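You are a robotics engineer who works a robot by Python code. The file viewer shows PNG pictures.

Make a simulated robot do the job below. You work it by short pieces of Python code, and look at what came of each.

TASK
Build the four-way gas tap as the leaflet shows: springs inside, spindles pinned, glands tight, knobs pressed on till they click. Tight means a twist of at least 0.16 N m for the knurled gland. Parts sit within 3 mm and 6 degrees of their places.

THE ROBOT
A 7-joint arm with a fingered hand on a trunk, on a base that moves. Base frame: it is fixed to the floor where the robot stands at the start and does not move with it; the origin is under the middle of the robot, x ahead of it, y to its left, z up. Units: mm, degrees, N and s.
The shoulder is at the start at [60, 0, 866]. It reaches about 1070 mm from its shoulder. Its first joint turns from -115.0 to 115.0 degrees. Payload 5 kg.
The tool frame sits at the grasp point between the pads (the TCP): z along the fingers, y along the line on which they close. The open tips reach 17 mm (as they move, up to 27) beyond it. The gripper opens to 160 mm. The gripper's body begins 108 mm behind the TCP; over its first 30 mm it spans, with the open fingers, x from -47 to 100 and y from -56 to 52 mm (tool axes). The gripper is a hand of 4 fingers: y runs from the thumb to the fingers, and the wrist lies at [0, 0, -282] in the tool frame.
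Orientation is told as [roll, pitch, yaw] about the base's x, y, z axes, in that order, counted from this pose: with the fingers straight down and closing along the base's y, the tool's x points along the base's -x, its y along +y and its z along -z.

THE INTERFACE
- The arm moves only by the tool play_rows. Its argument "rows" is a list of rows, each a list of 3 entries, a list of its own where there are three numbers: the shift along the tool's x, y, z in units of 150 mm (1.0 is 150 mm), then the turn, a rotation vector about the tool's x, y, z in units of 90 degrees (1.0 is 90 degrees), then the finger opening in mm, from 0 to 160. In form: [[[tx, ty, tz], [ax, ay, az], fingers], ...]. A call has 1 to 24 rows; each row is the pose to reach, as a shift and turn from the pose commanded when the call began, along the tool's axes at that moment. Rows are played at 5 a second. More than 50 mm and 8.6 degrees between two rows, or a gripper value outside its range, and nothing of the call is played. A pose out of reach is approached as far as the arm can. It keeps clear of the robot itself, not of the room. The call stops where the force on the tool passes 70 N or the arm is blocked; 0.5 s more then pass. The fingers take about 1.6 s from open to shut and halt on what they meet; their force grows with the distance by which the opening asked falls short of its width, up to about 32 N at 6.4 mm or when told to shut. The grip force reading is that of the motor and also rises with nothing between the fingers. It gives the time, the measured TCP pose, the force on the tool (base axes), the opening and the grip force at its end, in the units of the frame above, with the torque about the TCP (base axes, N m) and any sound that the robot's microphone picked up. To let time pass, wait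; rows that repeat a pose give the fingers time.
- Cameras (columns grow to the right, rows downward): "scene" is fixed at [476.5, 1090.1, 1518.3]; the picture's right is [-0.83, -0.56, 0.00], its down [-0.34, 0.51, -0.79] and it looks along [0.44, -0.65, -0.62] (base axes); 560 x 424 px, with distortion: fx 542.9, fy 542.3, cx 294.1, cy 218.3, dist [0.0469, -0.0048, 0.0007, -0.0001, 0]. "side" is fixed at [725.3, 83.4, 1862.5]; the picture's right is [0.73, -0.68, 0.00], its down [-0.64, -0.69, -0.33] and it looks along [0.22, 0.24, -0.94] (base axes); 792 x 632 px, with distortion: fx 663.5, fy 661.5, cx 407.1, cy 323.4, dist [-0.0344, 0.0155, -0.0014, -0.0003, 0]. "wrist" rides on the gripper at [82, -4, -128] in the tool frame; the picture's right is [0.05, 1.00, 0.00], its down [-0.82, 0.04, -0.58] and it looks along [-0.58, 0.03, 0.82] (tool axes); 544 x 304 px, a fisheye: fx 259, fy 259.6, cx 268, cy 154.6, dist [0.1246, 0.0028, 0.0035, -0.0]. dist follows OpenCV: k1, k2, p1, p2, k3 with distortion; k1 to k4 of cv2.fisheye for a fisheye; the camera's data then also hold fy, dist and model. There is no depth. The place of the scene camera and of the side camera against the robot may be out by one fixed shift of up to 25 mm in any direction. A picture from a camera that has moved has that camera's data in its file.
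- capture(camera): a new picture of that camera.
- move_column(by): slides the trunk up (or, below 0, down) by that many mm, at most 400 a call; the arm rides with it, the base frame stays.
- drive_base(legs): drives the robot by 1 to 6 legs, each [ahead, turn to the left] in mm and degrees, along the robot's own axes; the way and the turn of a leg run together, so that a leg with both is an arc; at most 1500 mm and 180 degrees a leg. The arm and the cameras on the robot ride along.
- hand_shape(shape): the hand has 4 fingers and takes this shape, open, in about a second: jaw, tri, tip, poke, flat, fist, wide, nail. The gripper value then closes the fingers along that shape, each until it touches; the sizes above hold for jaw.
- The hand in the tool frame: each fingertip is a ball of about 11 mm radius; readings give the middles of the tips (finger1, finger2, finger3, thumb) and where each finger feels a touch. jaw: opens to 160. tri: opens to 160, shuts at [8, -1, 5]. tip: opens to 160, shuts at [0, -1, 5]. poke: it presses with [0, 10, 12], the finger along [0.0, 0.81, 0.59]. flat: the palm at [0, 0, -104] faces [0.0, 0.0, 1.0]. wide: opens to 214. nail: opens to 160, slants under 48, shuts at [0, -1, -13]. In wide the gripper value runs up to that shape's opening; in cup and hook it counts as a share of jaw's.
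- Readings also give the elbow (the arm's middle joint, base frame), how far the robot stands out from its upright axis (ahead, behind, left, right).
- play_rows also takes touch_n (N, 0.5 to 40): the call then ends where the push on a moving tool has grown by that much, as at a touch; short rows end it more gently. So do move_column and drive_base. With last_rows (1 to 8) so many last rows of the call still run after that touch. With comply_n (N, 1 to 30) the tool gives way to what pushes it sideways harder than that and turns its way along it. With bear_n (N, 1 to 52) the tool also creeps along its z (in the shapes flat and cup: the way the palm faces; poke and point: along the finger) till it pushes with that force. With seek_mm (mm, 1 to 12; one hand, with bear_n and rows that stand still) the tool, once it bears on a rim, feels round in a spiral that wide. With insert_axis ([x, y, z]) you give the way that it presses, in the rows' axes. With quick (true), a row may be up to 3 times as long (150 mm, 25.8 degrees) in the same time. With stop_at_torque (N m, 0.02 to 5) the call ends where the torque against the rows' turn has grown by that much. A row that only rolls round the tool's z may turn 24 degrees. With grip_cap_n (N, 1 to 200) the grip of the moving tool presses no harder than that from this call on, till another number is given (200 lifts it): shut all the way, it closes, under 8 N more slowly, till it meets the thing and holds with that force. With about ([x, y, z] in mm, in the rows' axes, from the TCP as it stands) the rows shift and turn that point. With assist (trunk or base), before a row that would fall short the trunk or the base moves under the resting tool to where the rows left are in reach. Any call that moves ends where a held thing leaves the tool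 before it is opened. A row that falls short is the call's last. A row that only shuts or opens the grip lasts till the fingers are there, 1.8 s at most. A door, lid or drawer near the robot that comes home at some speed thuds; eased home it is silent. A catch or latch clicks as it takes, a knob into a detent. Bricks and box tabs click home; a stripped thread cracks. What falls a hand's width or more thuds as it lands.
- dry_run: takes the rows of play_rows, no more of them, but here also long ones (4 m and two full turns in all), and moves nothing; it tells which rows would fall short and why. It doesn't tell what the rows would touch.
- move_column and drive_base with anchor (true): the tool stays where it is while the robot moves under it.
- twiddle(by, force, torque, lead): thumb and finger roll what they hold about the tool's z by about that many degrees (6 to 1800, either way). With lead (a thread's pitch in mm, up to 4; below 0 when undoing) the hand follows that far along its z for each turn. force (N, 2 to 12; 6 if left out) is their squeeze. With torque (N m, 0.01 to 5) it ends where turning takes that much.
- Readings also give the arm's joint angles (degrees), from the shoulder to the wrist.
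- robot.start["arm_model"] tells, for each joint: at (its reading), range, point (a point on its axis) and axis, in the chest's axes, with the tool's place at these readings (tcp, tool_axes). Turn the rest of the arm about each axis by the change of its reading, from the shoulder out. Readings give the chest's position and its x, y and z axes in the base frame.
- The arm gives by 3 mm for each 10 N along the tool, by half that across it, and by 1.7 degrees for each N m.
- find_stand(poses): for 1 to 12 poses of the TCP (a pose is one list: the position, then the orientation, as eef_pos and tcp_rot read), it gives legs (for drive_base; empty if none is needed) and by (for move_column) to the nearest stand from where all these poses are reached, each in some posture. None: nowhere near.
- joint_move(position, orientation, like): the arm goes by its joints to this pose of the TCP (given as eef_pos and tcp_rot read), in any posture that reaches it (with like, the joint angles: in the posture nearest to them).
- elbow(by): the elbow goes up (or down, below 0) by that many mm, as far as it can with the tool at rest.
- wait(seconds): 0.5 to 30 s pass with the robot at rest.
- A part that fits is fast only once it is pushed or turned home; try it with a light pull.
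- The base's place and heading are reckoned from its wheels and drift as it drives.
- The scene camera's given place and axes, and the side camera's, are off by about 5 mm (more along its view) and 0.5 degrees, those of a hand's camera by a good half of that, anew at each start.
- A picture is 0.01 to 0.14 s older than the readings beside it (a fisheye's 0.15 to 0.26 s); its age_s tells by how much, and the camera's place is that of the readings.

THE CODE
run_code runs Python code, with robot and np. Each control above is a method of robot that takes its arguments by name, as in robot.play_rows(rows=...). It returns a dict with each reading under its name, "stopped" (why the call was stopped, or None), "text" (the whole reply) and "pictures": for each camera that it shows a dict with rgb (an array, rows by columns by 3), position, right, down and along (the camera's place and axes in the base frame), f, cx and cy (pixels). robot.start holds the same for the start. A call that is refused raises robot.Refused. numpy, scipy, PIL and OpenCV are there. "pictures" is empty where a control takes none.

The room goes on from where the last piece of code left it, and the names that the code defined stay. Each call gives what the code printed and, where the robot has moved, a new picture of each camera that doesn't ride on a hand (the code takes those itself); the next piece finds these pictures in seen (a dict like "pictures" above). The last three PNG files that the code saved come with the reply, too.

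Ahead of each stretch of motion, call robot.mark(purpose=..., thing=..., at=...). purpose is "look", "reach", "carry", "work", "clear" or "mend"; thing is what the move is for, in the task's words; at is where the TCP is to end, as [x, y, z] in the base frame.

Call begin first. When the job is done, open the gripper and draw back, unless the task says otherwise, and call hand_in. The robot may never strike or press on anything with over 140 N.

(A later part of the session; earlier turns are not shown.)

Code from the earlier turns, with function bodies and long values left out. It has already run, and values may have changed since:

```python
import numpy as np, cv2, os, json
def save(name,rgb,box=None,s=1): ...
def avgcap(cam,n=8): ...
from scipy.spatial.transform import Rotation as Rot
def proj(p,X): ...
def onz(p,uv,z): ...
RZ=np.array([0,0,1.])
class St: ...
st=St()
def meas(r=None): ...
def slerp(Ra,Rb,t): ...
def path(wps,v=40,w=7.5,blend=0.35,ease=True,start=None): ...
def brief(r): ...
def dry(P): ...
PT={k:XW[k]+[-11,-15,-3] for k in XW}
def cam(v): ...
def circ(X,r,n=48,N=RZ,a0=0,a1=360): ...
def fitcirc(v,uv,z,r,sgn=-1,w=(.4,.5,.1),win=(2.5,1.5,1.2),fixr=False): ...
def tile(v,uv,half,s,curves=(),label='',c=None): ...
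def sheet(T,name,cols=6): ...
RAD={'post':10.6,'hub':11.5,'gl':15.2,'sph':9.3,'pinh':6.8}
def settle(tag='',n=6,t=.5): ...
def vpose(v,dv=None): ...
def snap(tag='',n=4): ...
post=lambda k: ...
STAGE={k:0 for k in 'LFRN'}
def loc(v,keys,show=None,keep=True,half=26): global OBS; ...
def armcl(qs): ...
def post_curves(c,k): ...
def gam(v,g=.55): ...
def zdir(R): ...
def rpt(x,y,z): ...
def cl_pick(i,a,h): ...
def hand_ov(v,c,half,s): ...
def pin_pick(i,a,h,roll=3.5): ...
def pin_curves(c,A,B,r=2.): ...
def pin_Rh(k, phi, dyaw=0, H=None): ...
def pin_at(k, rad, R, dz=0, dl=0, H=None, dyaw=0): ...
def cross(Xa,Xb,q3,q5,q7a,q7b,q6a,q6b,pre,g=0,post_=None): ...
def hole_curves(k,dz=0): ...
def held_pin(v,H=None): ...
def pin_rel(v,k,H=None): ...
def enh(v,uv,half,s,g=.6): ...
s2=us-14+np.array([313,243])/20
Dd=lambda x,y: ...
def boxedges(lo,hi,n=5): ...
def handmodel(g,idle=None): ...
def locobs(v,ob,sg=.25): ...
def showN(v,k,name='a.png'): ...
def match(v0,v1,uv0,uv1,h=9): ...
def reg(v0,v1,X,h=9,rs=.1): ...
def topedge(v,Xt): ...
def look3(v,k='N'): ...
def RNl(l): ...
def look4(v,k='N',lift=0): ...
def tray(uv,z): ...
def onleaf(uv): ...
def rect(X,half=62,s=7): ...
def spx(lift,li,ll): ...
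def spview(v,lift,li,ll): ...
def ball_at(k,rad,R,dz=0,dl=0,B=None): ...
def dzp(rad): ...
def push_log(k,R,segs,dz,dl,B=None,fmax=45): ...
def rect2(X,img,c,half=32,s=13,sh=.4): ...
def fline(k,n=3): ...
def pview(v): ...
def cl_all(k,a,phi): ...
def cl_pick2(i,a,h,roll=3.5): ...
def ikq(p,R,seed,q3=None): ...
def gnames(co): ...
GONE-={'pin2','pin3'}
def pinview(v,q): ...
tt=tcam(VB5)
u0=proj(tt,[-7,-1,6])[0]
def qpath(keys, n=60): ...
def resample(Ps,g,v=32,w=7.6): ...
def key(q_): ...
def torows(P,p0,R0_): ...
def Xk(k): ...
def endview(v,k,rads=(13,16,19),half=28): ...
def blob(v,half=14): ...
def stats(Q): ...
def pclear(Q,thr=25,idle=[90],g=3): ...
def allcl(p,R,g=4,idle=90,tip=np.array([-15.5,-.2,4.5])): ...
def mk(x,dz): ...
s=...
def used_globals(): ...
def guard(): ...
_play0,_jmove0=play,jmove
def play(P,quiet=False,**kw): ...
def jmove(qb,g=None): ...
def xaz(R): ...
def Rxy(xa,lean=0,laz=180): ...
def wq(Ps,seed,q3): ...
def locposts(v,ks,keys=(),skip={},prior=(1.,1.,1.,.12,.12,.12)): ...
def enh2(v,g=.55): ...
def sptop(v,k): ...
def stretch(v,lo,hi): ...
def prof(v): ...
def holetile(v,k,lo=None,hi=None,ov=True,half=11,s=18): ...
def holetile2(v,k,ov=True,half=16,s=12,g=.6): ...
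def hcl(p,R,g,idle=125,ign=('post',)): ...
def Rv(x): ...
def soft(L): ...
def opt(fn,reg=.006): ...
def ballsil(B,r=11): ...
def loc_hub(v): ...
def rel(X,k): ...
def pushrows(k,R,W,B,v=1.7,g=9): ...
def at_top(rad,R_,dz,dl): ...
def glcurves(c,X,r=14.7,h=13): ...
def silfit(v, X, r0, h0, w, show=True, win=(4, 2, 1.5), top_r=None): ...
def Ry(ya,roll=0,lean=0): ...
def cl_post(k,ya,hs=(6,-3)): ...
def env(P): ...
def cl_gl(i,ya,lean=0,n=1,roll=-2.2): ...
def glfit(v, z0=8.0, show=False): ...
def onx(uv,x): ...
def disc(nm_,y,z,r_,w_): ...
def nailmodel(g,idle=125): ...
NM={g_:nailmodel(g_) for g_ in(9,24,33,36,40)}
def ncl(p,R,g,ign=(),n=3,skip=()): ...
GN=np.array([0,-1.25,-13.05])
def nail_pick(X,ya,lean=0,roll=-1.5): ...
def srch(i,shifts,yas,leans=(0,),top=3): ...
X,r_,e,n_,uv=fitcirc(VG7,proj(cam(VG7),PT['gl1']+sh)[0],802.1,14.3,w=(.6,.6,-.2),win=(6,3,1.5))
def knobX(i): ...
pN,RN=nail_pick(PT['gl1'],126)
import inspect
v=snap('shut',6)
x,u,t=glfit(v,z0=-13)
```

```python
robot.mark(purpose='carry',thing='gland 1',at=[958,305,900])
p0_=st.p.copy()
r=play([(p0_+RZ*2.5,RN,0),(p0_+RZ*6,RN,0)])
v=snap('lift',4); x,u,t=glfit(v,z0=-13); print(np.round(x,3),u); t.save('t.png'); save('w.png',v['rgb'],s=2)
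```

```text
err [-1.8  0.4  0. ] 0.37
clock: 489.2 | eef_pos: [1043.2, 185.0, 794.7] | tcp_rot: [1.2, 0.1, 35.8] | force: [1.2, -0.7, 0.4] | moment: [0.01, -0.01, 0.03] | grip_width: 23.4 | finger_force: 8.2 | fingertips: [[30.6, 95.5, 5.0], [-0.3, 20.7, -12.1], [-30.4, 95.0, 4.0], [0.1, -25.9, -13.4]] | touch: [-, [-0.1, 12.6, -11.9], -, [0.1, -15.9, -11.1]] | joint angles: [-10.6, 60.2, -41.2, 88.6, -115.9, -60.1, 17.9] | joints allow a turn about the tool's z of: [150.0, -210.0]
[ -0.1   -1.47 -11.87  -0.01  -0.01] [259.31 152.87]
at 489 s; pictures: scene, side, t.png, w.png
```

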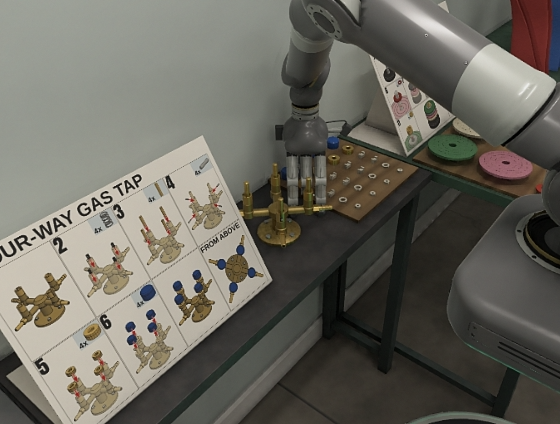

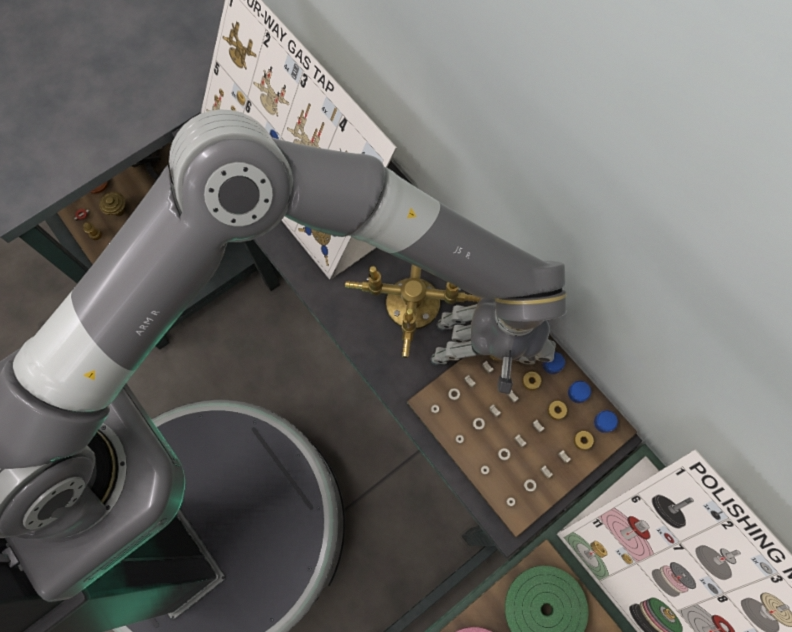

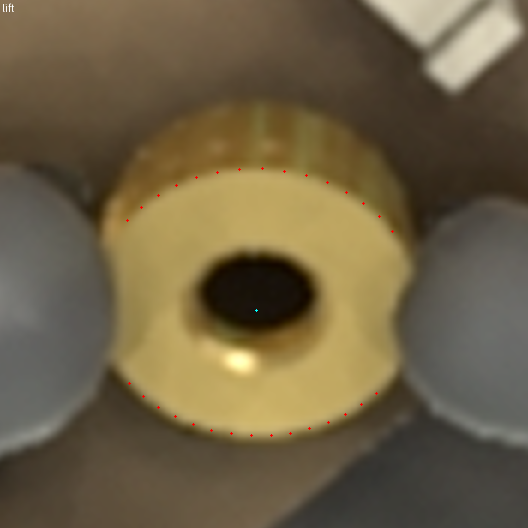

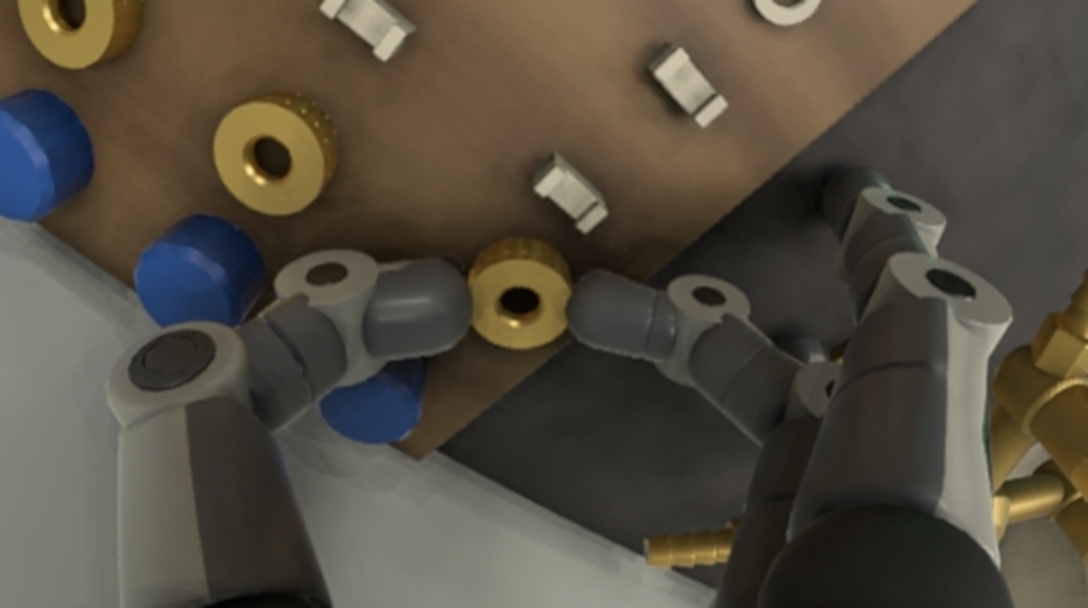

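```python
for i in range(2):
    v=settle('hold',4,t=1.0); x,u,t=glfit(v,z0=-13); print(np.round(x,3),u); brief(st.r)
t.save('t.png')
```

```text
[  0.01  -1.47 -12.04  -0.01  -0.01] [259.3  152.88]
clock: 490.2 | eef_pos: [1043.2, 185.0, 794.7] | tcp_rot: [1.2, 0.1, 35.8] | force: [1.0, -0.1, 0.0] | mean force: [0.19, 0.27, -0.51] | moment: [0.01, -0.01, 0.01] | grip_width: 23.4 | finger_force: 8.2 | fingertips: [[30.6, 95.5, 5.0], [-0.3, 20.7, -12.1], [-30.4, 95.0, 4.0], [0.1, -25.9, -13.4]] | touch: [-, [0.3, 12.9, -11.9], -, [-0.2, -16.2, -11.8]] | joint angles: [-10.7, 60.2, -41.2, 88.6, -115.9, -60.1, 17.9]
[ -0.    -1.49 -12.    -0.01  -0.01] [259.28 152.86]
clock: 491.2 | eef_pos: [1043.3, 185.0, 794.7] | tcp_rot: [1.2, 0.1, 35.8] | force: [-0.3, -0.3, 0.2] | mean force: [0.23, -0.07, -0.29] | moment: [0.03, 0.0, 0.06] | grip_width: 23.4 | finger_force: 7.5 | fingertips: [[30.6, 95.5, 5.0], [-0.3, 20.7, -12.1], [-30.4, 95.0, 4.0], [0.1, -25.9, -13.4]] | touch: [-, [0.3, 13.4, -12.0], -, [-0.5, -16.5, -12.4]] | joint angles: [-10.7, 60.2, -41.2, 88.6, -115.9, -60.1, 17.9]
at 491 s; pictures: scene, side, t.png
```

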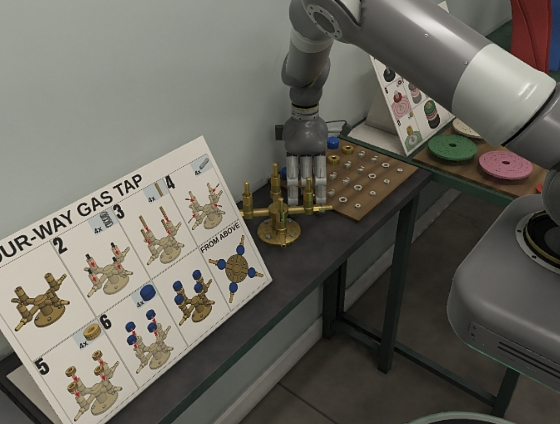

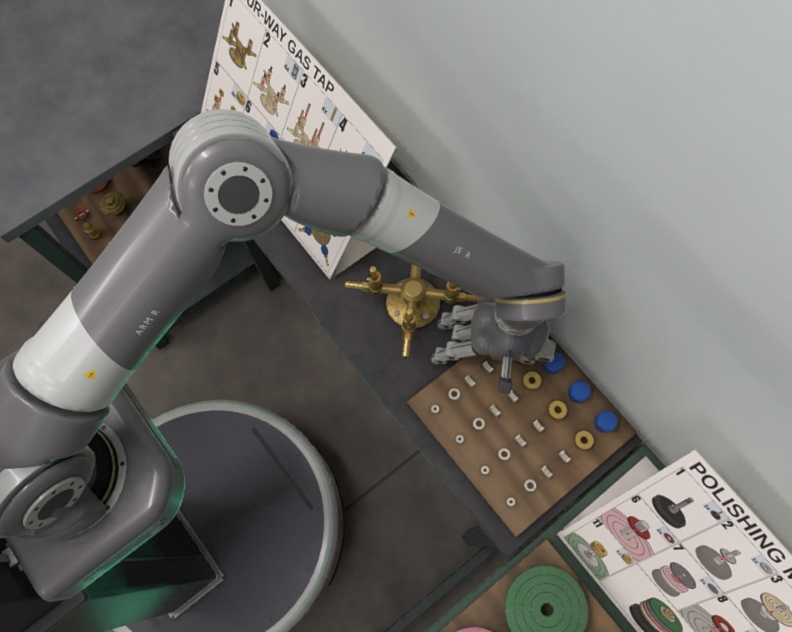

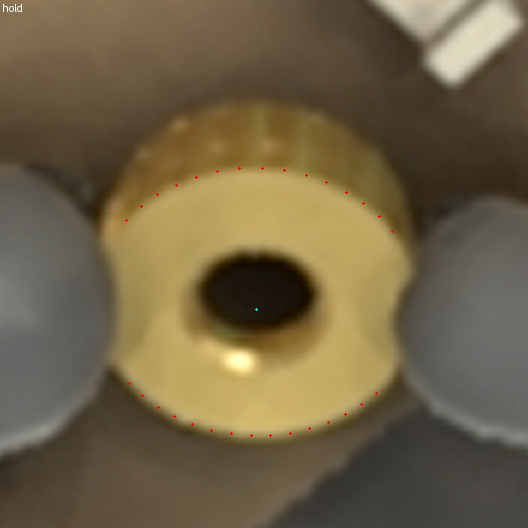

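```python
GONE.add('gland1') if isinstance(GONE,set) else GONE.append('gland1')
print(GONE,STAGE)
```

```text
{'spring1', 'pin3', 'spring4', 'spring3', 'pin2', 'spindle3', 'spindle4', 'gland1', 'spring2', 'spindle2', 'pin1', 'pin4', 'spindle1'} {'L': 1, 'F': 1, 'R': 1, 'N': 1}
at 491 s; pictures: none, as the robot has not moved
```

```python
nm,C,r_=NM[24]
for n_ in np.unique(nm): 
    m=nm==n_; print(n_,m.sum(),np.round(C[m].min(0),1),np.round(C[m].max(0),1),np.round(r_[m].min(),1),np.round(r_[m].max(),1))
print(list(env(np.zeros((1,3))).keys()))
```

```text
body 5 [ -30.  -36. -140.] [  30.   35. -113.] 19.0 50.0
box 4 [ -53.   -7. -153.] [ -53.   -7. -127.] 13.0 13.0
cam 6 [  45.   -4. -138.] [  86.   -4. -134.] 8.0 19.0
fing 12 [   0.   42. -100.] [  0.   59.7 -29. ] 10.5 15.0
idle 36 [ -30.   45. -100.] [ 30. 125. -15.] 11.0 15.0
jointF 100 [-10.3  37.2 -28.7] [10.3 56.6 -9.3] 1.0 1.0
jointT 100 [-11.7 -60.4 -31.2] [ 11.7 -36.4  -7.2] 1.0 1.0
thumb 13 [   0.   -69.7 -100. ] [  0. -42. -30.] 12.5 17.0
tipF 4 [  0.   22.8 -19. ] [  0.   46.9 -12.3] 10.0 10.5
tipT 4 [  0.  -48.4 -19.2] [  0.  -25.3 -13.8] 11.5 11.5
wrist 10 [   0.    0. -285.] [   0.    0. -170.] 34.0 50.0
['wall', 'table', 'green', 'wheels', 'board', 'leaflet', 'mop', 'hub', 'postL', 'nozL', 'postF', 'nozF', 'postR', 'nozR', 'postN', 'nozN', 'cup1', 'knob1', 'cradle1', 'cup2', 'gland2', 'knob2', 'cradle2', 'cup3', 'gland3', 'knob3', 'cradle3', 'cup4', 'gland4', 'knob4', 'cradle4', 'gusset', 'mopgusset']
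at 491 s; pictures: none, as the robot has not moved
```

```python
def _chain(pts,rs,n=4):
    C=[];r=[]
    for a,b,ra,rb in zip(pts,pts[1:],rs,rs[1:]):
        for t in np.linspace(0,1,n): C.append(np.array(a)*(1-t)+np.array(b)*t); r.append(ra*(1-t)+rb*t)
    return np.array(C),np.array(r)
for g in (24,33):
    nm,C,r_=NM[g]; C2=[];r2=[]
    for sx in(30,-30):
        c,r=_chain([(sx,45,-100),(sx,76,-57),(sx,90,-20),(sx,95,5)],[15,15,13.5,11]); C2.append(c); r2.append(r)
        c,r=_chain([(sx,100,-28),(sx,110,-4)],[13.5,11]); C2.append(c); r2.append(r)
    C2=np.concatenate(C2); r2=np.concatenate(r2)
    NM[g+100]=(np.r_[nm,['idle']*len(C2)],np.r_[C,C2],np.r_[r_,r2])
GT=np.array([0,-1.45,-12.3])   # gland top in the tool
for k in 'NLRF':
    print(k)
    for ya in range(60,341,10):
        R_=Ry(ya); p=post(k)+[0,0,3.5-5]-R_@GT
        o=ncl(p,R_,133,ign=('post'+k,),n=2)
        if o[0][0]>0: print('  ',ya,o)
```

```text
N
   90 [(0.4, 'idle-postL'), (15.6, 'idle-nozL')]
   120 [(2.6, 'idle-postL'), (14.1, 'idle-nozL')]
   130 [(16.6, 'idle-postL'), (24.8, 'idle-nozL')]
   140 [(28.5, 'thumb-postR'), (30.4, 'idle-postL')]
   150 [(16.7, 'thumb-postR'), (32.5, 'tipF-nozN')]
   160 [(6.0, 'thumb-postR'), (31.4, 'tipF-nozN')]
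   190 [(5.8, 'thumb-postR'), (24.4, 'jointT-hub')]
   200 [(16.5, 'thumb-postR'), (24.0, 'tipT-hub')]
   210 [(23.1, 'tipT-hub'), (25.6, 'tipT-nozN')]
   220 [(22.8, 'tipT-hub'), (25.3, 'tipT-nozN')]
   230 [(23.0, 'tipT-hub'), (25.6, 'tipT-nozN')]
   240 [(16.8, 'thumb-postL'), (23.9, 'tipT-hub')]
   250 [(6.0, 'thumb-postL'), (24.4, 'jointT-hub')]
   280 [(5.8, 'thumb-postL'), (31.4, 'tipF-nozN')]
   290 [(16.5, 'thumb-postL'), (32.4, 'tipF-nozN')]
   300 [(28.3, 'thumb-postL'), (30.7, 'idle-postR')]
   310 [(16.9, 'idle-postR'), (25.1, 'idle-nozR')]
   320 [(2.9, 'idle-postR'), (14.3, 'idle-nozR')]
L
   110 [(4.2, 'idle-leaflet'), (16.5, 'thumb-postN')]
   120 [(19.1, 'idle-leaflet'), (23.0, 'tipT-hub')]
   130 [(22.8, 'tipT-hub'), (25.3, 'tipT-nozL')]
   140 [(23.0, 'tipT-hub'), (25.6, 'tipT-nozL')]
   150 [(16.8, 'thumb-postF'), (23.9, 'tipT-hub')]
   160 [(6.0, 'thumb-postF'), (24.4, 'jointT-hub')]
   190 [(5.8, 'thumb-postF'), (31.4, 'tipF-nozL')]
   200 [(16.5, 'thumb-postF'), (32.5, 'tipF-nozL')]
   210 [(23.5, 'thumb-leaflet'), (28.3, 'thumb-postF')]
   220 [(12.7, 'thumb-leaflet'), (16.9, 'idle-postN')]
   230 [(2.9, 'idle-postN'), (4.3, 'thumb-leaflet')]
   270 [(0.4, 'idle-postN'), (9.5, 'idle-nozN')]
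   310 [(7.7, 'cam-leaflet'), (8.7, 'idle-postR')]
R
   80 [(0.1, 'idle-postF'), (15.5, 'idle-nozF')]
   90 [(0.3, 'idle-postF'), (9.5, 'idle-nozF')]
   130 [(8.7, 'idle-postL'), (16.6, 'idle-postF')]
   170 [(0.1, 'idle-postN'), (9.3, 'idle-nozN')]
   180 [(0.3, 'idle-postN'), (15.6, 'idle-nozN')]
   210 [(2.6, 'idle-postN'), (14.0, 'idle-nozN')]
   220 [(16.6, 'idle-postN'), (21.5, 'cam-wall')]
   230 [(12.2, 'cam-wall'), (28.6, 'thumb-postF')]
   240 [(5.0, 'cam-wall'), (16.7, 'thumb-postF')]
   250 [(0.2, 'cam-wall'), (6.0, 'thumb-postF')]
   280 [(1.4, 'cam-wall'), (5.8, 'thumb-postF')]
   290 [(6.8, 'cam-wall'), (16.6, 'thumb-postF')]
F
   60 [(9.3, 'idle-leaflet'), (10.3, 'idle-gusset')]
   70 [(1.6, 'idle-leaflet'), (6.0, 'thumb-postR')]
   180 [(0.4, 'idle-postL'), (9.5, 'idle-nozL')]
   220 [(8.7, 'idle-postN'), (16.6, 'idle-postL')]
at 491 s; pictures: none, as the robot has not moved
```

```python
def nclP(P,g=124,ign=(),thr=15,sub=3,start=None):
    best={}; prev=start or (st.p,st.R,st.g)
    nm,C,r_=NM[g]
    for i,x in enumerate(P):
        for t in np.arange(1,sub+1)/sub:
            p=prev[0]+(x[0]-prev[0])*t; R=slerp(prev[1],x[1],t); E=env(p+C@R.T)
            for k,d in E.items():
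                if ign and k.startswith(ign): continue
                d=d-r_
                if d.min()<thr:
                    key_=f'{nm[d.argmin()]}-{k}'
                    if d.min()<best.get(key_,(99,))[0]: best[key_]=(round(float(d.min()),1),i)
        prev=x
    print('ncl:',sorted(best.items(),key=lambda x:x[1]))
RG=Ry(140); 
pH=post('N')+[0,0,30.5+42+12.5]-RG@GT
P=path([(st.p+[-3,-2,70],None,0),(st.p+[-22,22,150],Ry(131),0),(pH,RG,0)],v=30,w=5)
print(len(P),pH); nclP(P)
QQ=wq(P,st.r['joint angles'],st.r['joint angles'][2]); print(np.round(QQ[[0,-1]]),armcl(QQ)); print(dry(P))
```

```text
11 [956.83 305.7  956.67]
ncl: [('idle-table', (2.5, 0)), ('idle-nozN', (4.8, 1)), ('idle-postN', (5.5, 4)), ('jointT-knob1', (8.2, 0)), ('idle-hub', (11.9, 0)), ('idle-postR', (11.9, 0)), ('tipT-board', (12.0, 0)), ('idle-nozR', (13.3, 0)), ('jointT-gland2', (13.8, 0)), ('tipF-cradle1', (14.1, 0))]
[[ -10.   59.  -41.   88. -117.  -62.   19.]
 [ -27.   27.  -41.  113. -141.  -57.   24.]] {}
every row is in reach
fingertips at the last pose, as now bent (base frame): [[864.0, 345.0, 951.0], [940.0, 320.0, 968.0], [903.0, 391.0, 952.0], [976.0, 290.0, 970.0]]
at 491 s; pictures: scene, side
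```

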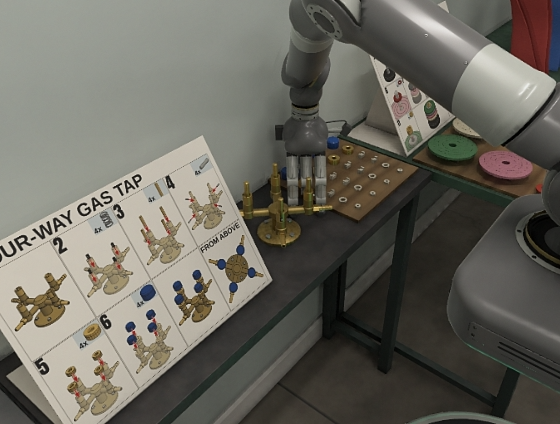

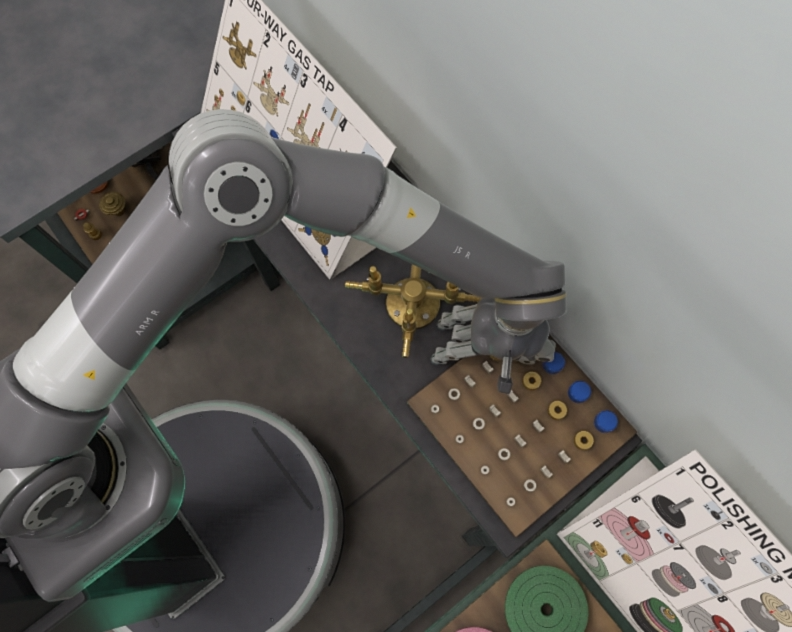

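```python
P=path([(st.p+[0,-2,105],None,0),(st.p+[-18,20,155],Ry(131),0),(pH,RG,0)],v=26,w=5)
nclP(P)
r=play(P)
v=settle('gN hover',6); x,u,t=glfit(v,z0=-12.3); print(np.round(x,3),u); save('w.png',v['rgb'],s=2)
p_,R_=loc(v,['hub'],keep=False)
sheet([t,sptop(v,'N')],'t.png',2)
```

```text
ncl: [('idle-table', (1.8, 0)), ('idle-nozN', (5.5, 1)), ('jointT-knob1', (8.0, 0)), ('tipT-board', (11.3, 0)), ('idle-postR', (11.7, 0)), ('idle-hub', (11.8, 0)), ('idle-nozR', (13.1, 0)), ('jointT-gland2', (13.8, 0)), ('tipF-cradle1', (13.9, 0))]
err [-1.53  1.8   0.23] 0.3
clock: 494.1 | eef_pos: [955.3, 307.5, 956.9] | tcp_rot: [0.0, 0.0, 49.7] | force: [0.3, 0.5, 0.0] | moment: [0.01, -0.03, 0.01] | grip_width: 23.4 | finger_force: 8.3 | fingertips: [[30.6, 95.5, 5.0], [-0.3, 20.7, -12.1], [-30.4, 95.0, 4.0], [0.1, -25.9, -13.4]] | touch: [-, [-1.3, 13.4, -12.3], -, [-0.2, -15.9, -11.9]] | joint angles: [-36.7, 32.1, -53.9, 113.2, -130.5, -60.3, 17.4] | joints allow a turn about the tool's z of: [160.0, -210.0]
[ -0.09  -1.56 -11.86  -0.01   0.01] [259.14 152.82]
loc gN hover dv [ 0.58 -1.39 -0.1  -0.02 -0.01 -0.01] true-cmd [-0.51  0.07 -0.67] [ 0.14  0.09 -0.44] res [-0.05 -0.02] [('hub', np.float64(13.52), 16)]
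at 495 s; pictures: scene, side, w.png, t.png
```

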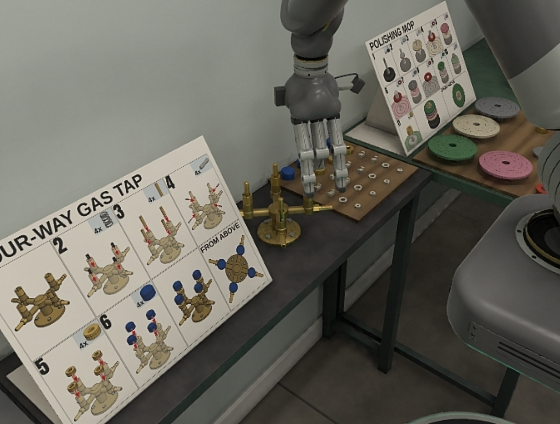

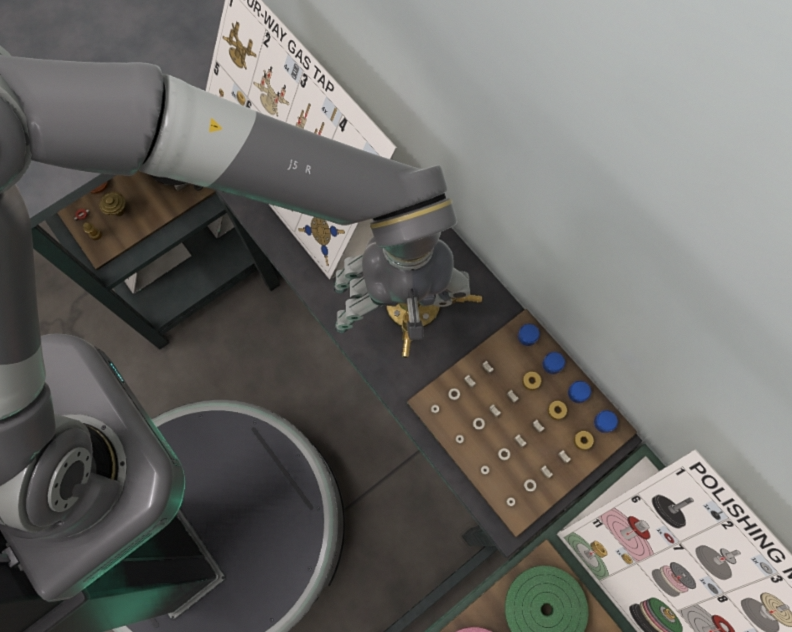

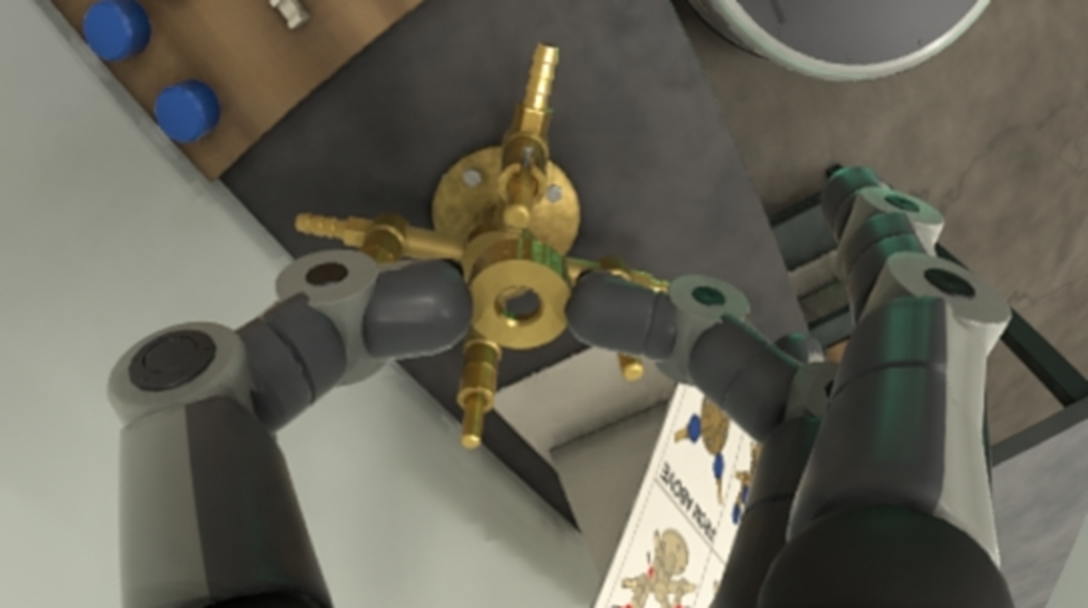

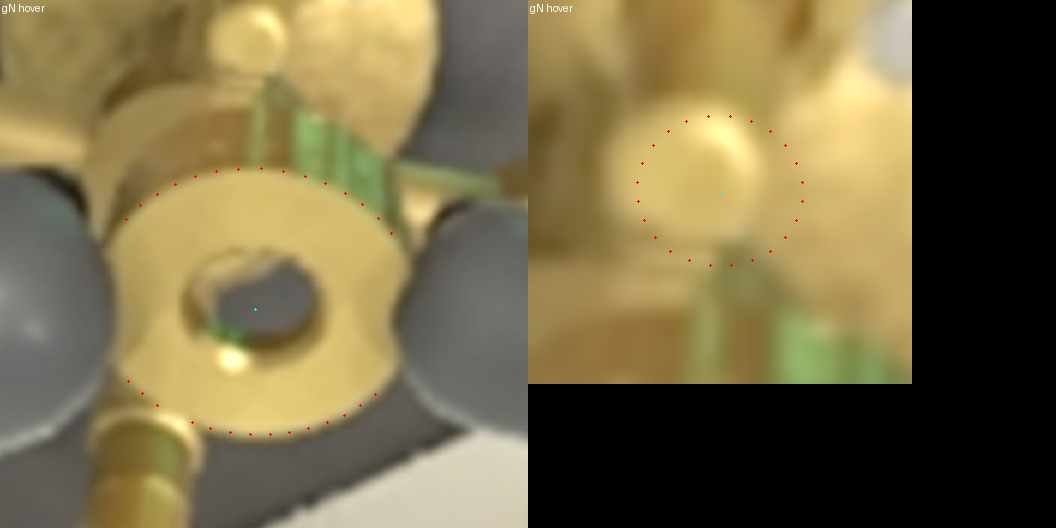

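```python
v['dv']=np.zeros(6)
def showpost(v,k,half=26,s=12,extra=()):
    c=cam(v); X=post(k); u=proj(c,X+[0,0,8])[0]
    return tile(stretch(v) if False else gam(v,1.0),u,half,s,[post_curves(c,k),circ(X+[0,0,30.5],4.9,24)]+list(extra),v['tag'])
a=showpost(v,'N',34,9); b=tile(v,proj(cam(v),post('N')+[0,0,8])[0],34,9)
sheet([a,b],'t.png',2)
```

```text
at 495 s; pictures: t.png
```

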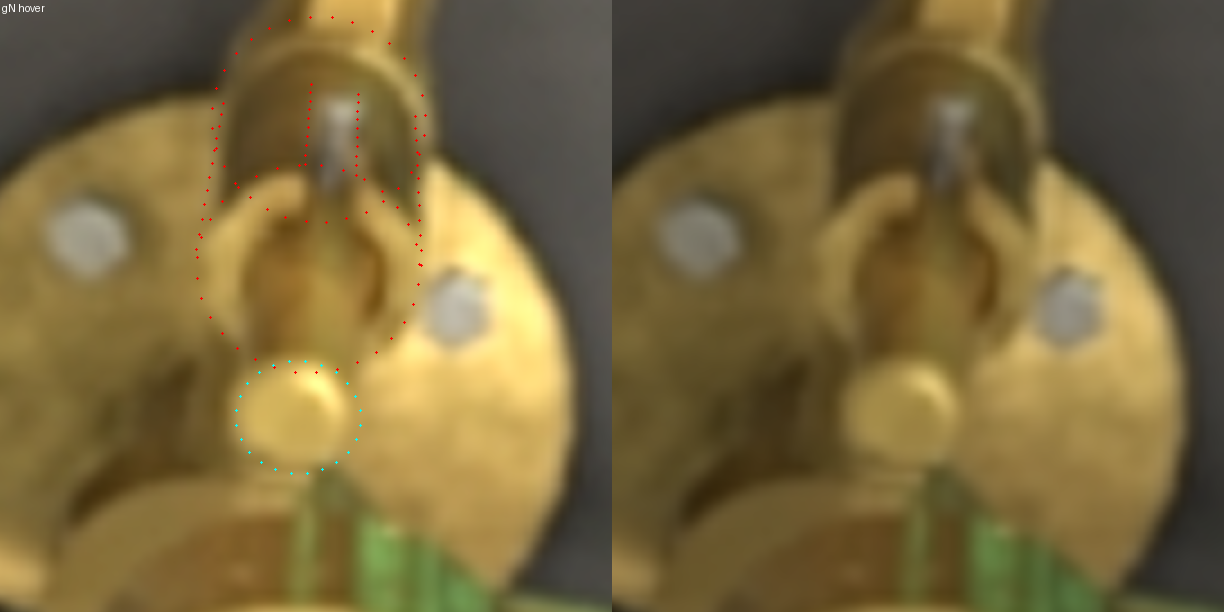

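```python
def pix(v,k,half,s,xy,dz=8): # pixel of a point clicked in showpost
    u=proj(cam(v),post(k)+[0,0,dz])[0]; return u-half+np.array(xy,float)/s
p_,R_=vpose(v); print(p_,np.degrees(Rot.from_matrix(R_@RG.T).as_rotvec()))
c=cam(v)
Xs=onz(c,pix(v,'N',34,9,(290,412)),post('N')[2]+30.5)[0]; Xp=onz(c,pix(v,'N',34,9,(314,273)),post('N')[2])[0]
print('spindle',Xs,Xs-post('N'),'post',Xp-post('N'))
X,r,e,n,uv=fitcirc(v,pix(v,'N',34,9,(290,412)),post('N')[2]+30.3,4.6,w=(.4,.5,.3),win=(1.5,1.2,1)); print(X-post('N'),r,e,n)
print('gland axis now',p_+R_@np.array([0,-1.5,-12.3]))
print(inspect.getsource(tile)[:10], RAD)
```

```text
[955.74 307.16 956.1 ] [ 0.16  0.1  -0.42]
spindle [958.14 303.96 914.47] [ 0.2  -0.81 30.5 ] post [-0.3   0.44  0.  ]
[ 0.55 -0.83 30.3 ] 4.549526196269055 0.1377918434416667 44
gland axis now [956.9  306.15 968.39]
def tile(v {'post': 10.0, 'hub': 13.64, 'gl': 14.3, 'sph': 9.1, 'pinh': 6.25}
at 495 s; pictures: none, as the robot has not moved
```

```python
GT=np.array([0,-1.5,-12.3])
def gpose(axis_xy,ztop,R_): return np.r_[axis_xy[:2],ztop]-R_@GT
pa=gpose([958.1,304.4],914.5+8,RG)
P=path([(pa,RG,0)],v=14); print(len(P)); r=play(P)
v=settle('gN in',6); x,u,t=glfit(v,z0=-12.3); print(np.round(x,3),u); p_,R_=vpose(v); print('axis',p_+R_@GT,np.degrees(Rot.from_matrix(R_@RG.T).as_rotvec()))
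sheet([t,showpost(v,'N',34,8)],'t.png',2)
```

```text
5
err [-0.55 -0.06 -0.4 ] 0.44
clock: 495.8 | eef_pos: [956.4, 305.3, 909.8] | tcp_rot: [-0.3, 0.1, 49.7] | force: [0.3, 0.0, -0.3] | moment: [0.01, -0.01, 0.01] | grip_width: 23.4 | finger_force: 7.6 | fingertips: [[30.6, 95.5, 5.0], [-0.3, 20.7, -12.1], [-30.4, 95.0, 4.0], [0.1, -25.9, -13.4]] | touch: [-, [-0.3, 13.1, -12.1], -, [0.0, -15.6, -12.2]] | joint angles: [-33.7, 36.5, -50.1, 114.6, -127.1, -54.5, 11.9] | joints allow a turn about the tool's z of: [170.0, -210.0]
[ -0.18  -1.54 -11.68  -0.01   0.01] [259.18 152.78]
axis [956.81 304.74 922.53] [-0.23 -0.13 -0.34]
at 496 s; pictures: scene, side, t.png
```

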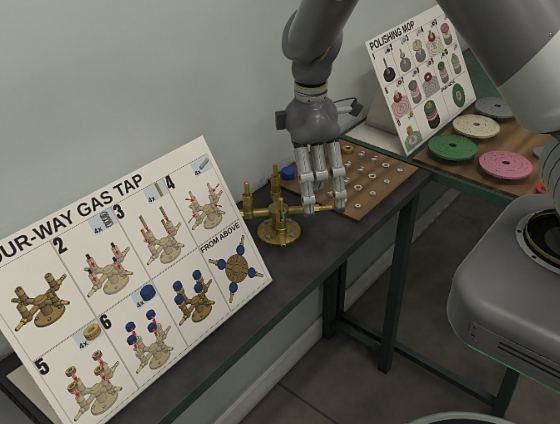

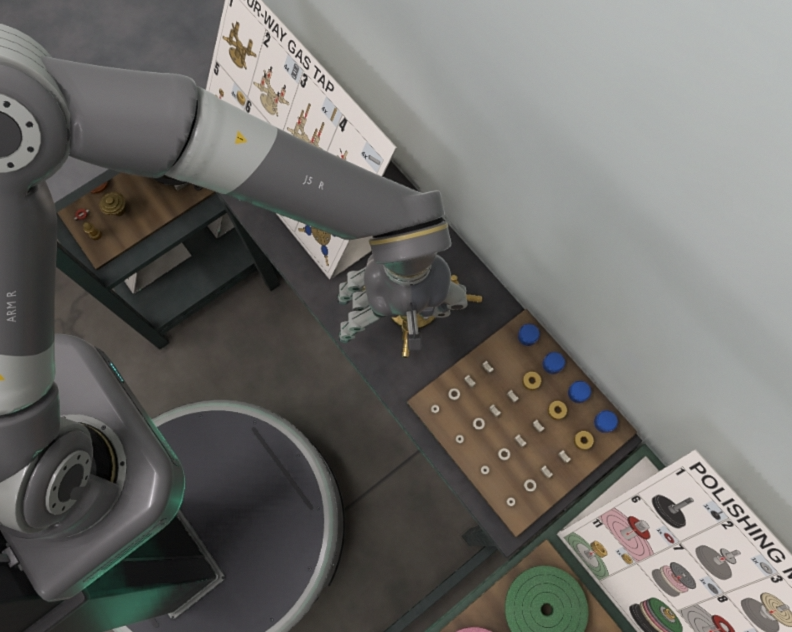

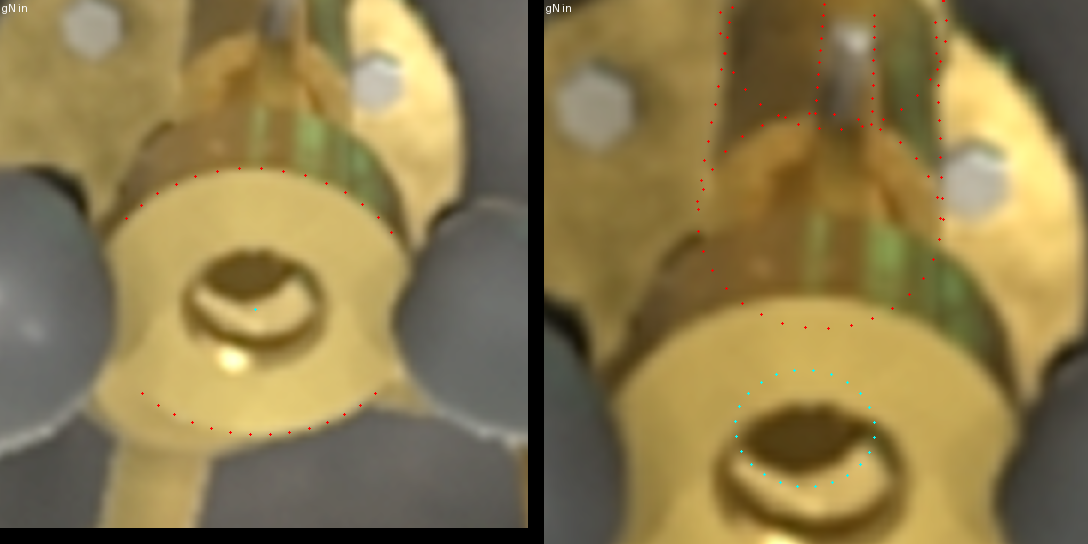

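```python
p0_=st.p.copy()
P=path([(p0_+[.7,-.7,-3],RG,0),(p0_+[.8,-.4,-11],RG,0),(p0_+[.9,.2,-20],RG,0)],v=4,ease=False); print(len(P))
r=play(P,touch_n=2.0)
v=settle('gN on',6); x,u,t=glfit(v,z0=-12.3); print(np.round(x,3),u); p_,R_=vpose(v); print('axis',p_+R_@GT,np.degrees(Rot.from_matrix(R_@RG.T).as_rotvec())); brief(st.r)
sheet([t,showpost(v,'N',34,8)],'t.png',2)
```

```text
6
err [-0.05  1.04 -1.1 ] 0.44
clock: 497.9 | eef_pos: [957.8, 306.6, 889.1] | tcp_rot: [-0.3, 0.1, 49.7] | force: [0.5, -1.2, -0.5] | moment: [0.03, -0.02, 0.0] | grip_width: 23.4 | finger_force: 7.7 | fingertips: [[30.6, 95.5, 5.0], [-0.3, 20.7, -12.1], [-30.4, 95.0, 4.0], [0.1, -25.9, -13.4]] | touch: [-, [-0.6, 13.1, -12.3], -, [0.7, -16.2, -11.7]] | joint angles: [-32.2, 38.6, -48.2, 114.7, -125.3, -52.4, 9.6] | joints allow a turn about the tool's z of: [170.0, -200.0]
[ -0.04  -1.32 -11.35   0.04   0.05] [259.63 152.22]
axis [958.88 305.48 901.81] [-0.29 -0.15 -0.35]
clock: 498.4 | eef_pos: [957.7, 306.6, 889.3] | tcp_rot: [-0.3, 0.1, 49.7] | force: [0.3, -0.5, -0.8] | mean force: [-0.2, 0.07, -0.39] | moment: [-0.01, 0.02, -0.01] | grip_width: 23.4 | finger_force: 8.6 | fingertips: [[30.6, 95.5, 5.0], [-0.3, 20.7, -12.1], [-30.4, 95.0, 4.0], [0.1, -25.9, -13.4]] | touch: [-, [0.0, 12.7, -12.3], -, [-0.6, -15.9, -12.5]] | joint angles: [-32.2, 38.6, -48.2, 114.7, -125.4, -52.3, 9.6]
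at 498 s; pictures: scene, side, t.png
```

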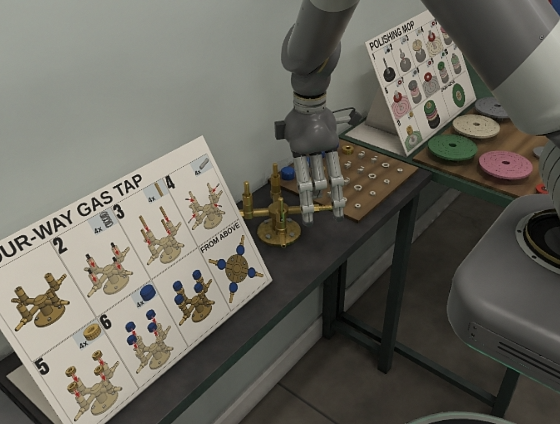

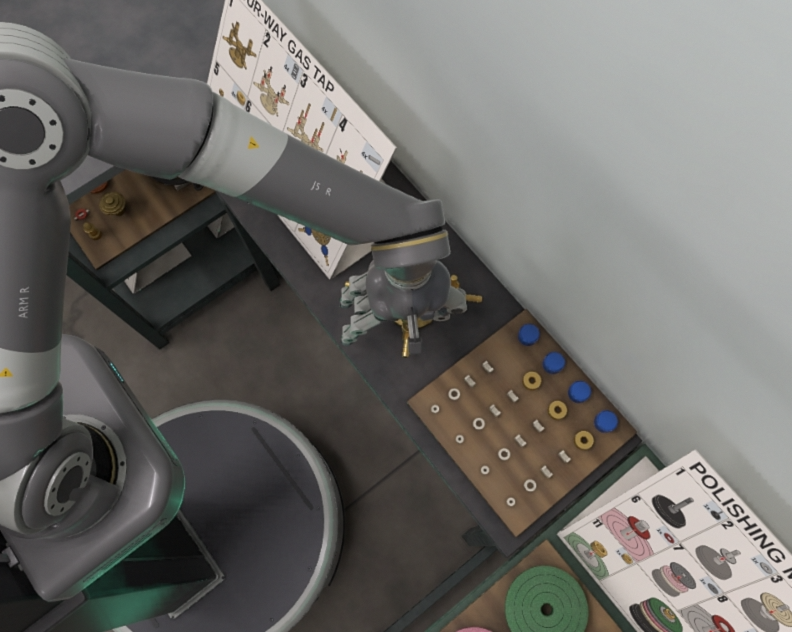

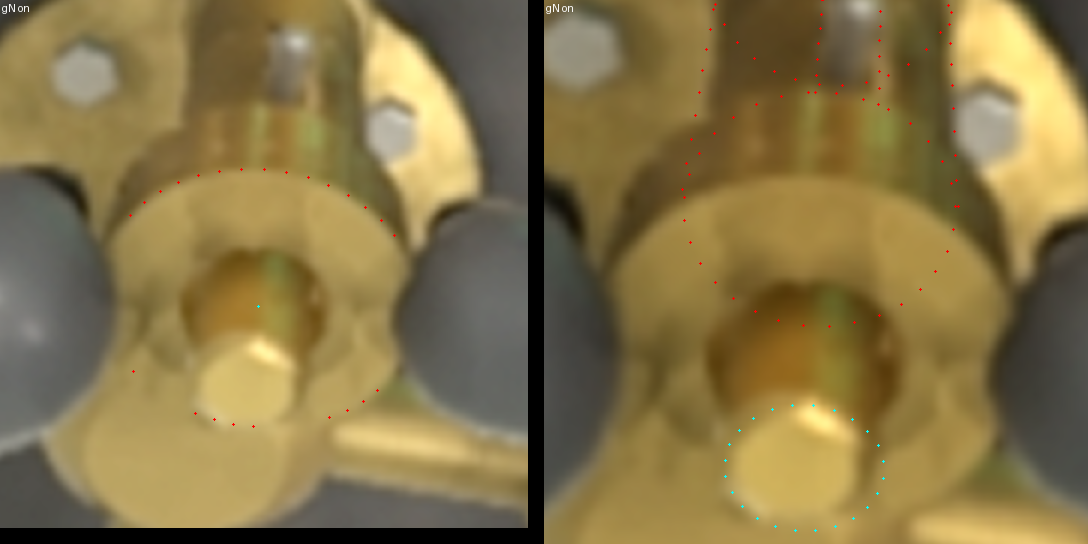

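```python
p0_=st.p.copy()
P=path([(p0_+[-.7,-.3,-3],RG,0),(p0_+[-.8,-.3,-12],RG,0)],v=2,ease=False); print(len(P))
r=play(P,touch_n=2.0)
v=settle('gN on2',6); x,u,t=glfit(v,z0=-12.3); print(np.round(x,3),u); p_,R_=vpose(v); print('axis',p_+R_@GT,np.degrees(Rot.from_matrix(R_@RG.T).as_rotvec())); brief(st.r)
sheet([t,showpost(v,'N',34,8)],'t.png',2)
```

```text
7
[resync] [-0.25  0.24  3.1 ]
clock: 500.3 | eef_pos: [956.8, 305.5, 881.3] | tcp_rot: [-0.3, 0.1, 49.7] | force: [0.5, -0.2, 1.5] | moment: [0.04, 0.0, 0.03] | grip_width: 23.5 | finger_force: 7.8 | fingertips: [[30.6, 95.5, 5.0], [-0.3, 20.7, -12.1], [-30.4, 95.0, 4.0], [0.1, -25.9, -13.4]] | touch: [-, [-0.1, 12.4, -11.7], -, [0.0, -15.7, -13.5]] | joint angles: [-31.7, 39.3, -47.5, 114.9, -124.7, -51.4, 8.6] | joints allow a turn about the tool's z of: [170.0, -200.0] | stopped in row 7: the force on the tool changed by as much as was asked; the commanded pose now lies on the row's line, as far along as the tool got
[  0.6   -1.46 -13.28   0.03   0.04] [259.3  153.32]
axis [958.12 305.06 894.3 ] [-0.22 -0.16 -0.31]
clock: 500.8 | eef_pos: [956.8, 305.5, 881.3] | tcp_rot: [-0.3, 0.1, 49.7] | force: [0.4, 0.7, 1.2] | mean force: [0.24, 0.13, 1.13] | moment: [0.01, -0.01, 0.03] | grip_width: 23.5 | finger_force: 8.2 | fingertips: [[30.6, 95.5, 5.0], [-0.3, 20.7, -12.1], [-30.4, 95.0, 4.0], [0.1, -25.9, -13.4]] | touch: [-, [-0.1, 13.7, -12.6], -, [-0.1, -15.3, -12.9]] | joint angles: [-31.7, 39.3, -47.5, 114.9, -124.7, -51.4, 8.6]
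at 501 s; pictures: scene, side, t.png
```

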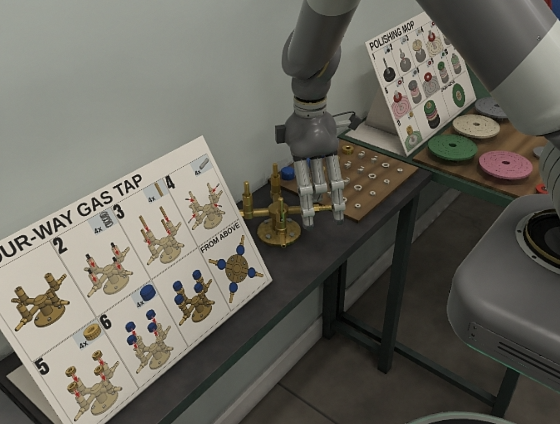

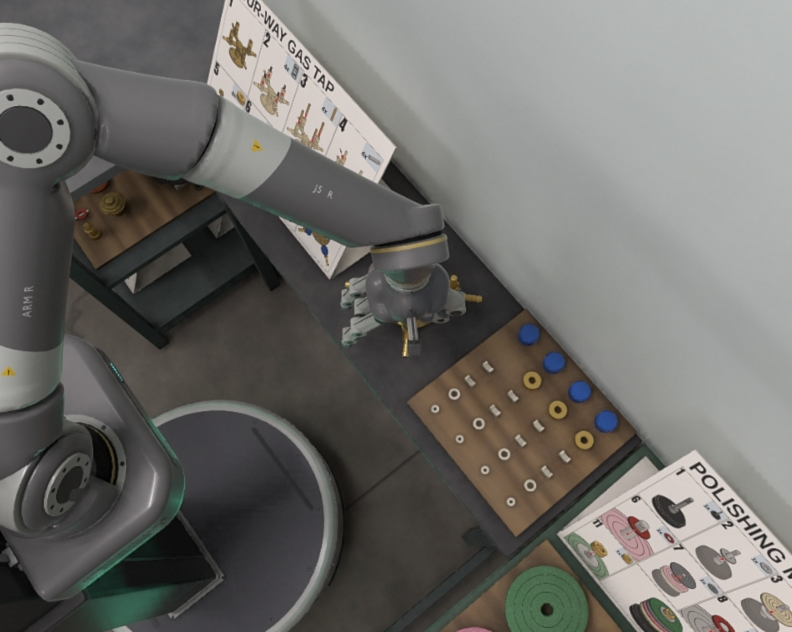

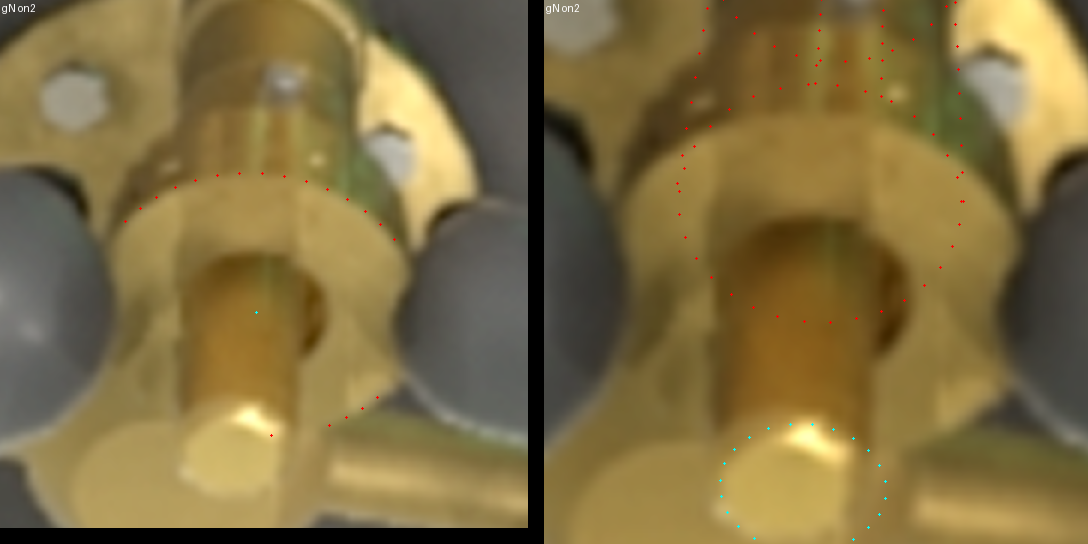

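```python
robot.mark(purpose='work',thing='gland 1',at=[957,305,872])
st.R=RG.copy(); p0_=np.array([956.9,305.5,881.3]); 
r=play([(p0_,RG,33),(p0_+[0,0,-1.5],RG,33),(p0_+[0,0,-4],RG,33)],grip_cap_n=200)
v=snap('gN open',6); t0_=tile(gam(v,.8),u0,44,6,c=tt,label='open')
def tw(**kw):
    guard(); r=robot.twiddle(**kw); st.r=r; st.p,st.R=meas(r); st.g=r['grip_width']; brief(r); return r
r=tw(by=360,lead=2,force=6,torque=0.2)
v2=snap('gN tw1',6); sheet([t0_,tile(gam(v2,.8),u0,44,6,c=tt,label='tw1')],'t.png',2); save('w.png',v2['rgb'],s=2)
```

```text
err [ 0.  -0.4 -0.2] 0.51
clock: 502.5 | eef_pos: [956.9, 305.1, 877.1] | tcp_rot: [-0.3, 0.1, 49.6] | force: [-0.3, 0.6, -0.3] | moment: [0.01, 0.0, 0.01] | grip_width: 32.9 | finger_force: 0.1 | fingertips: [[29.3, 125.1, -15.5], [-0.1, 27.2, -12.2], [-30.7, 124.8, -14.8], [0.2, -29.2, -13.8]] | joint angles: [-31.4, 39.7, -47.1, 114.9, -124.4, -51.0, 8.2] | joints allow a turn about the tool's z of: [170.0, -200.0]
clock: 515.5 | eef_pos: [955.3, 306.2, 877.3] | tcp_rot: [-0.3, -0.3, 21.3] | force: [-1.0, 0.9, 0.6] | mean force: [-1.9, -0.02, 0.2] | moment: [-0.01, -0.08, 0.17] | grip_width: 32.3 | finger_force: 0.2 | fingertips: [[30.2, 94.4, 4.9], [-0.1, 25.7, -11.5], [-29.7, 97.2, 3.4], [0.1, -32.0, -14.7]] | touch: [-, -, [-36.8, 77.3, -35.9], -] | joint angles: [-34.7, 41.9, -51.4, 115.4, -119.1, -53.1, 33.7] | fingers rolled: 22.0 | strokes: 2 | stopped: the twist at the wrist rose to the torque asked for
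at 516 s; pictures: scene, side, t.png, w.png
```

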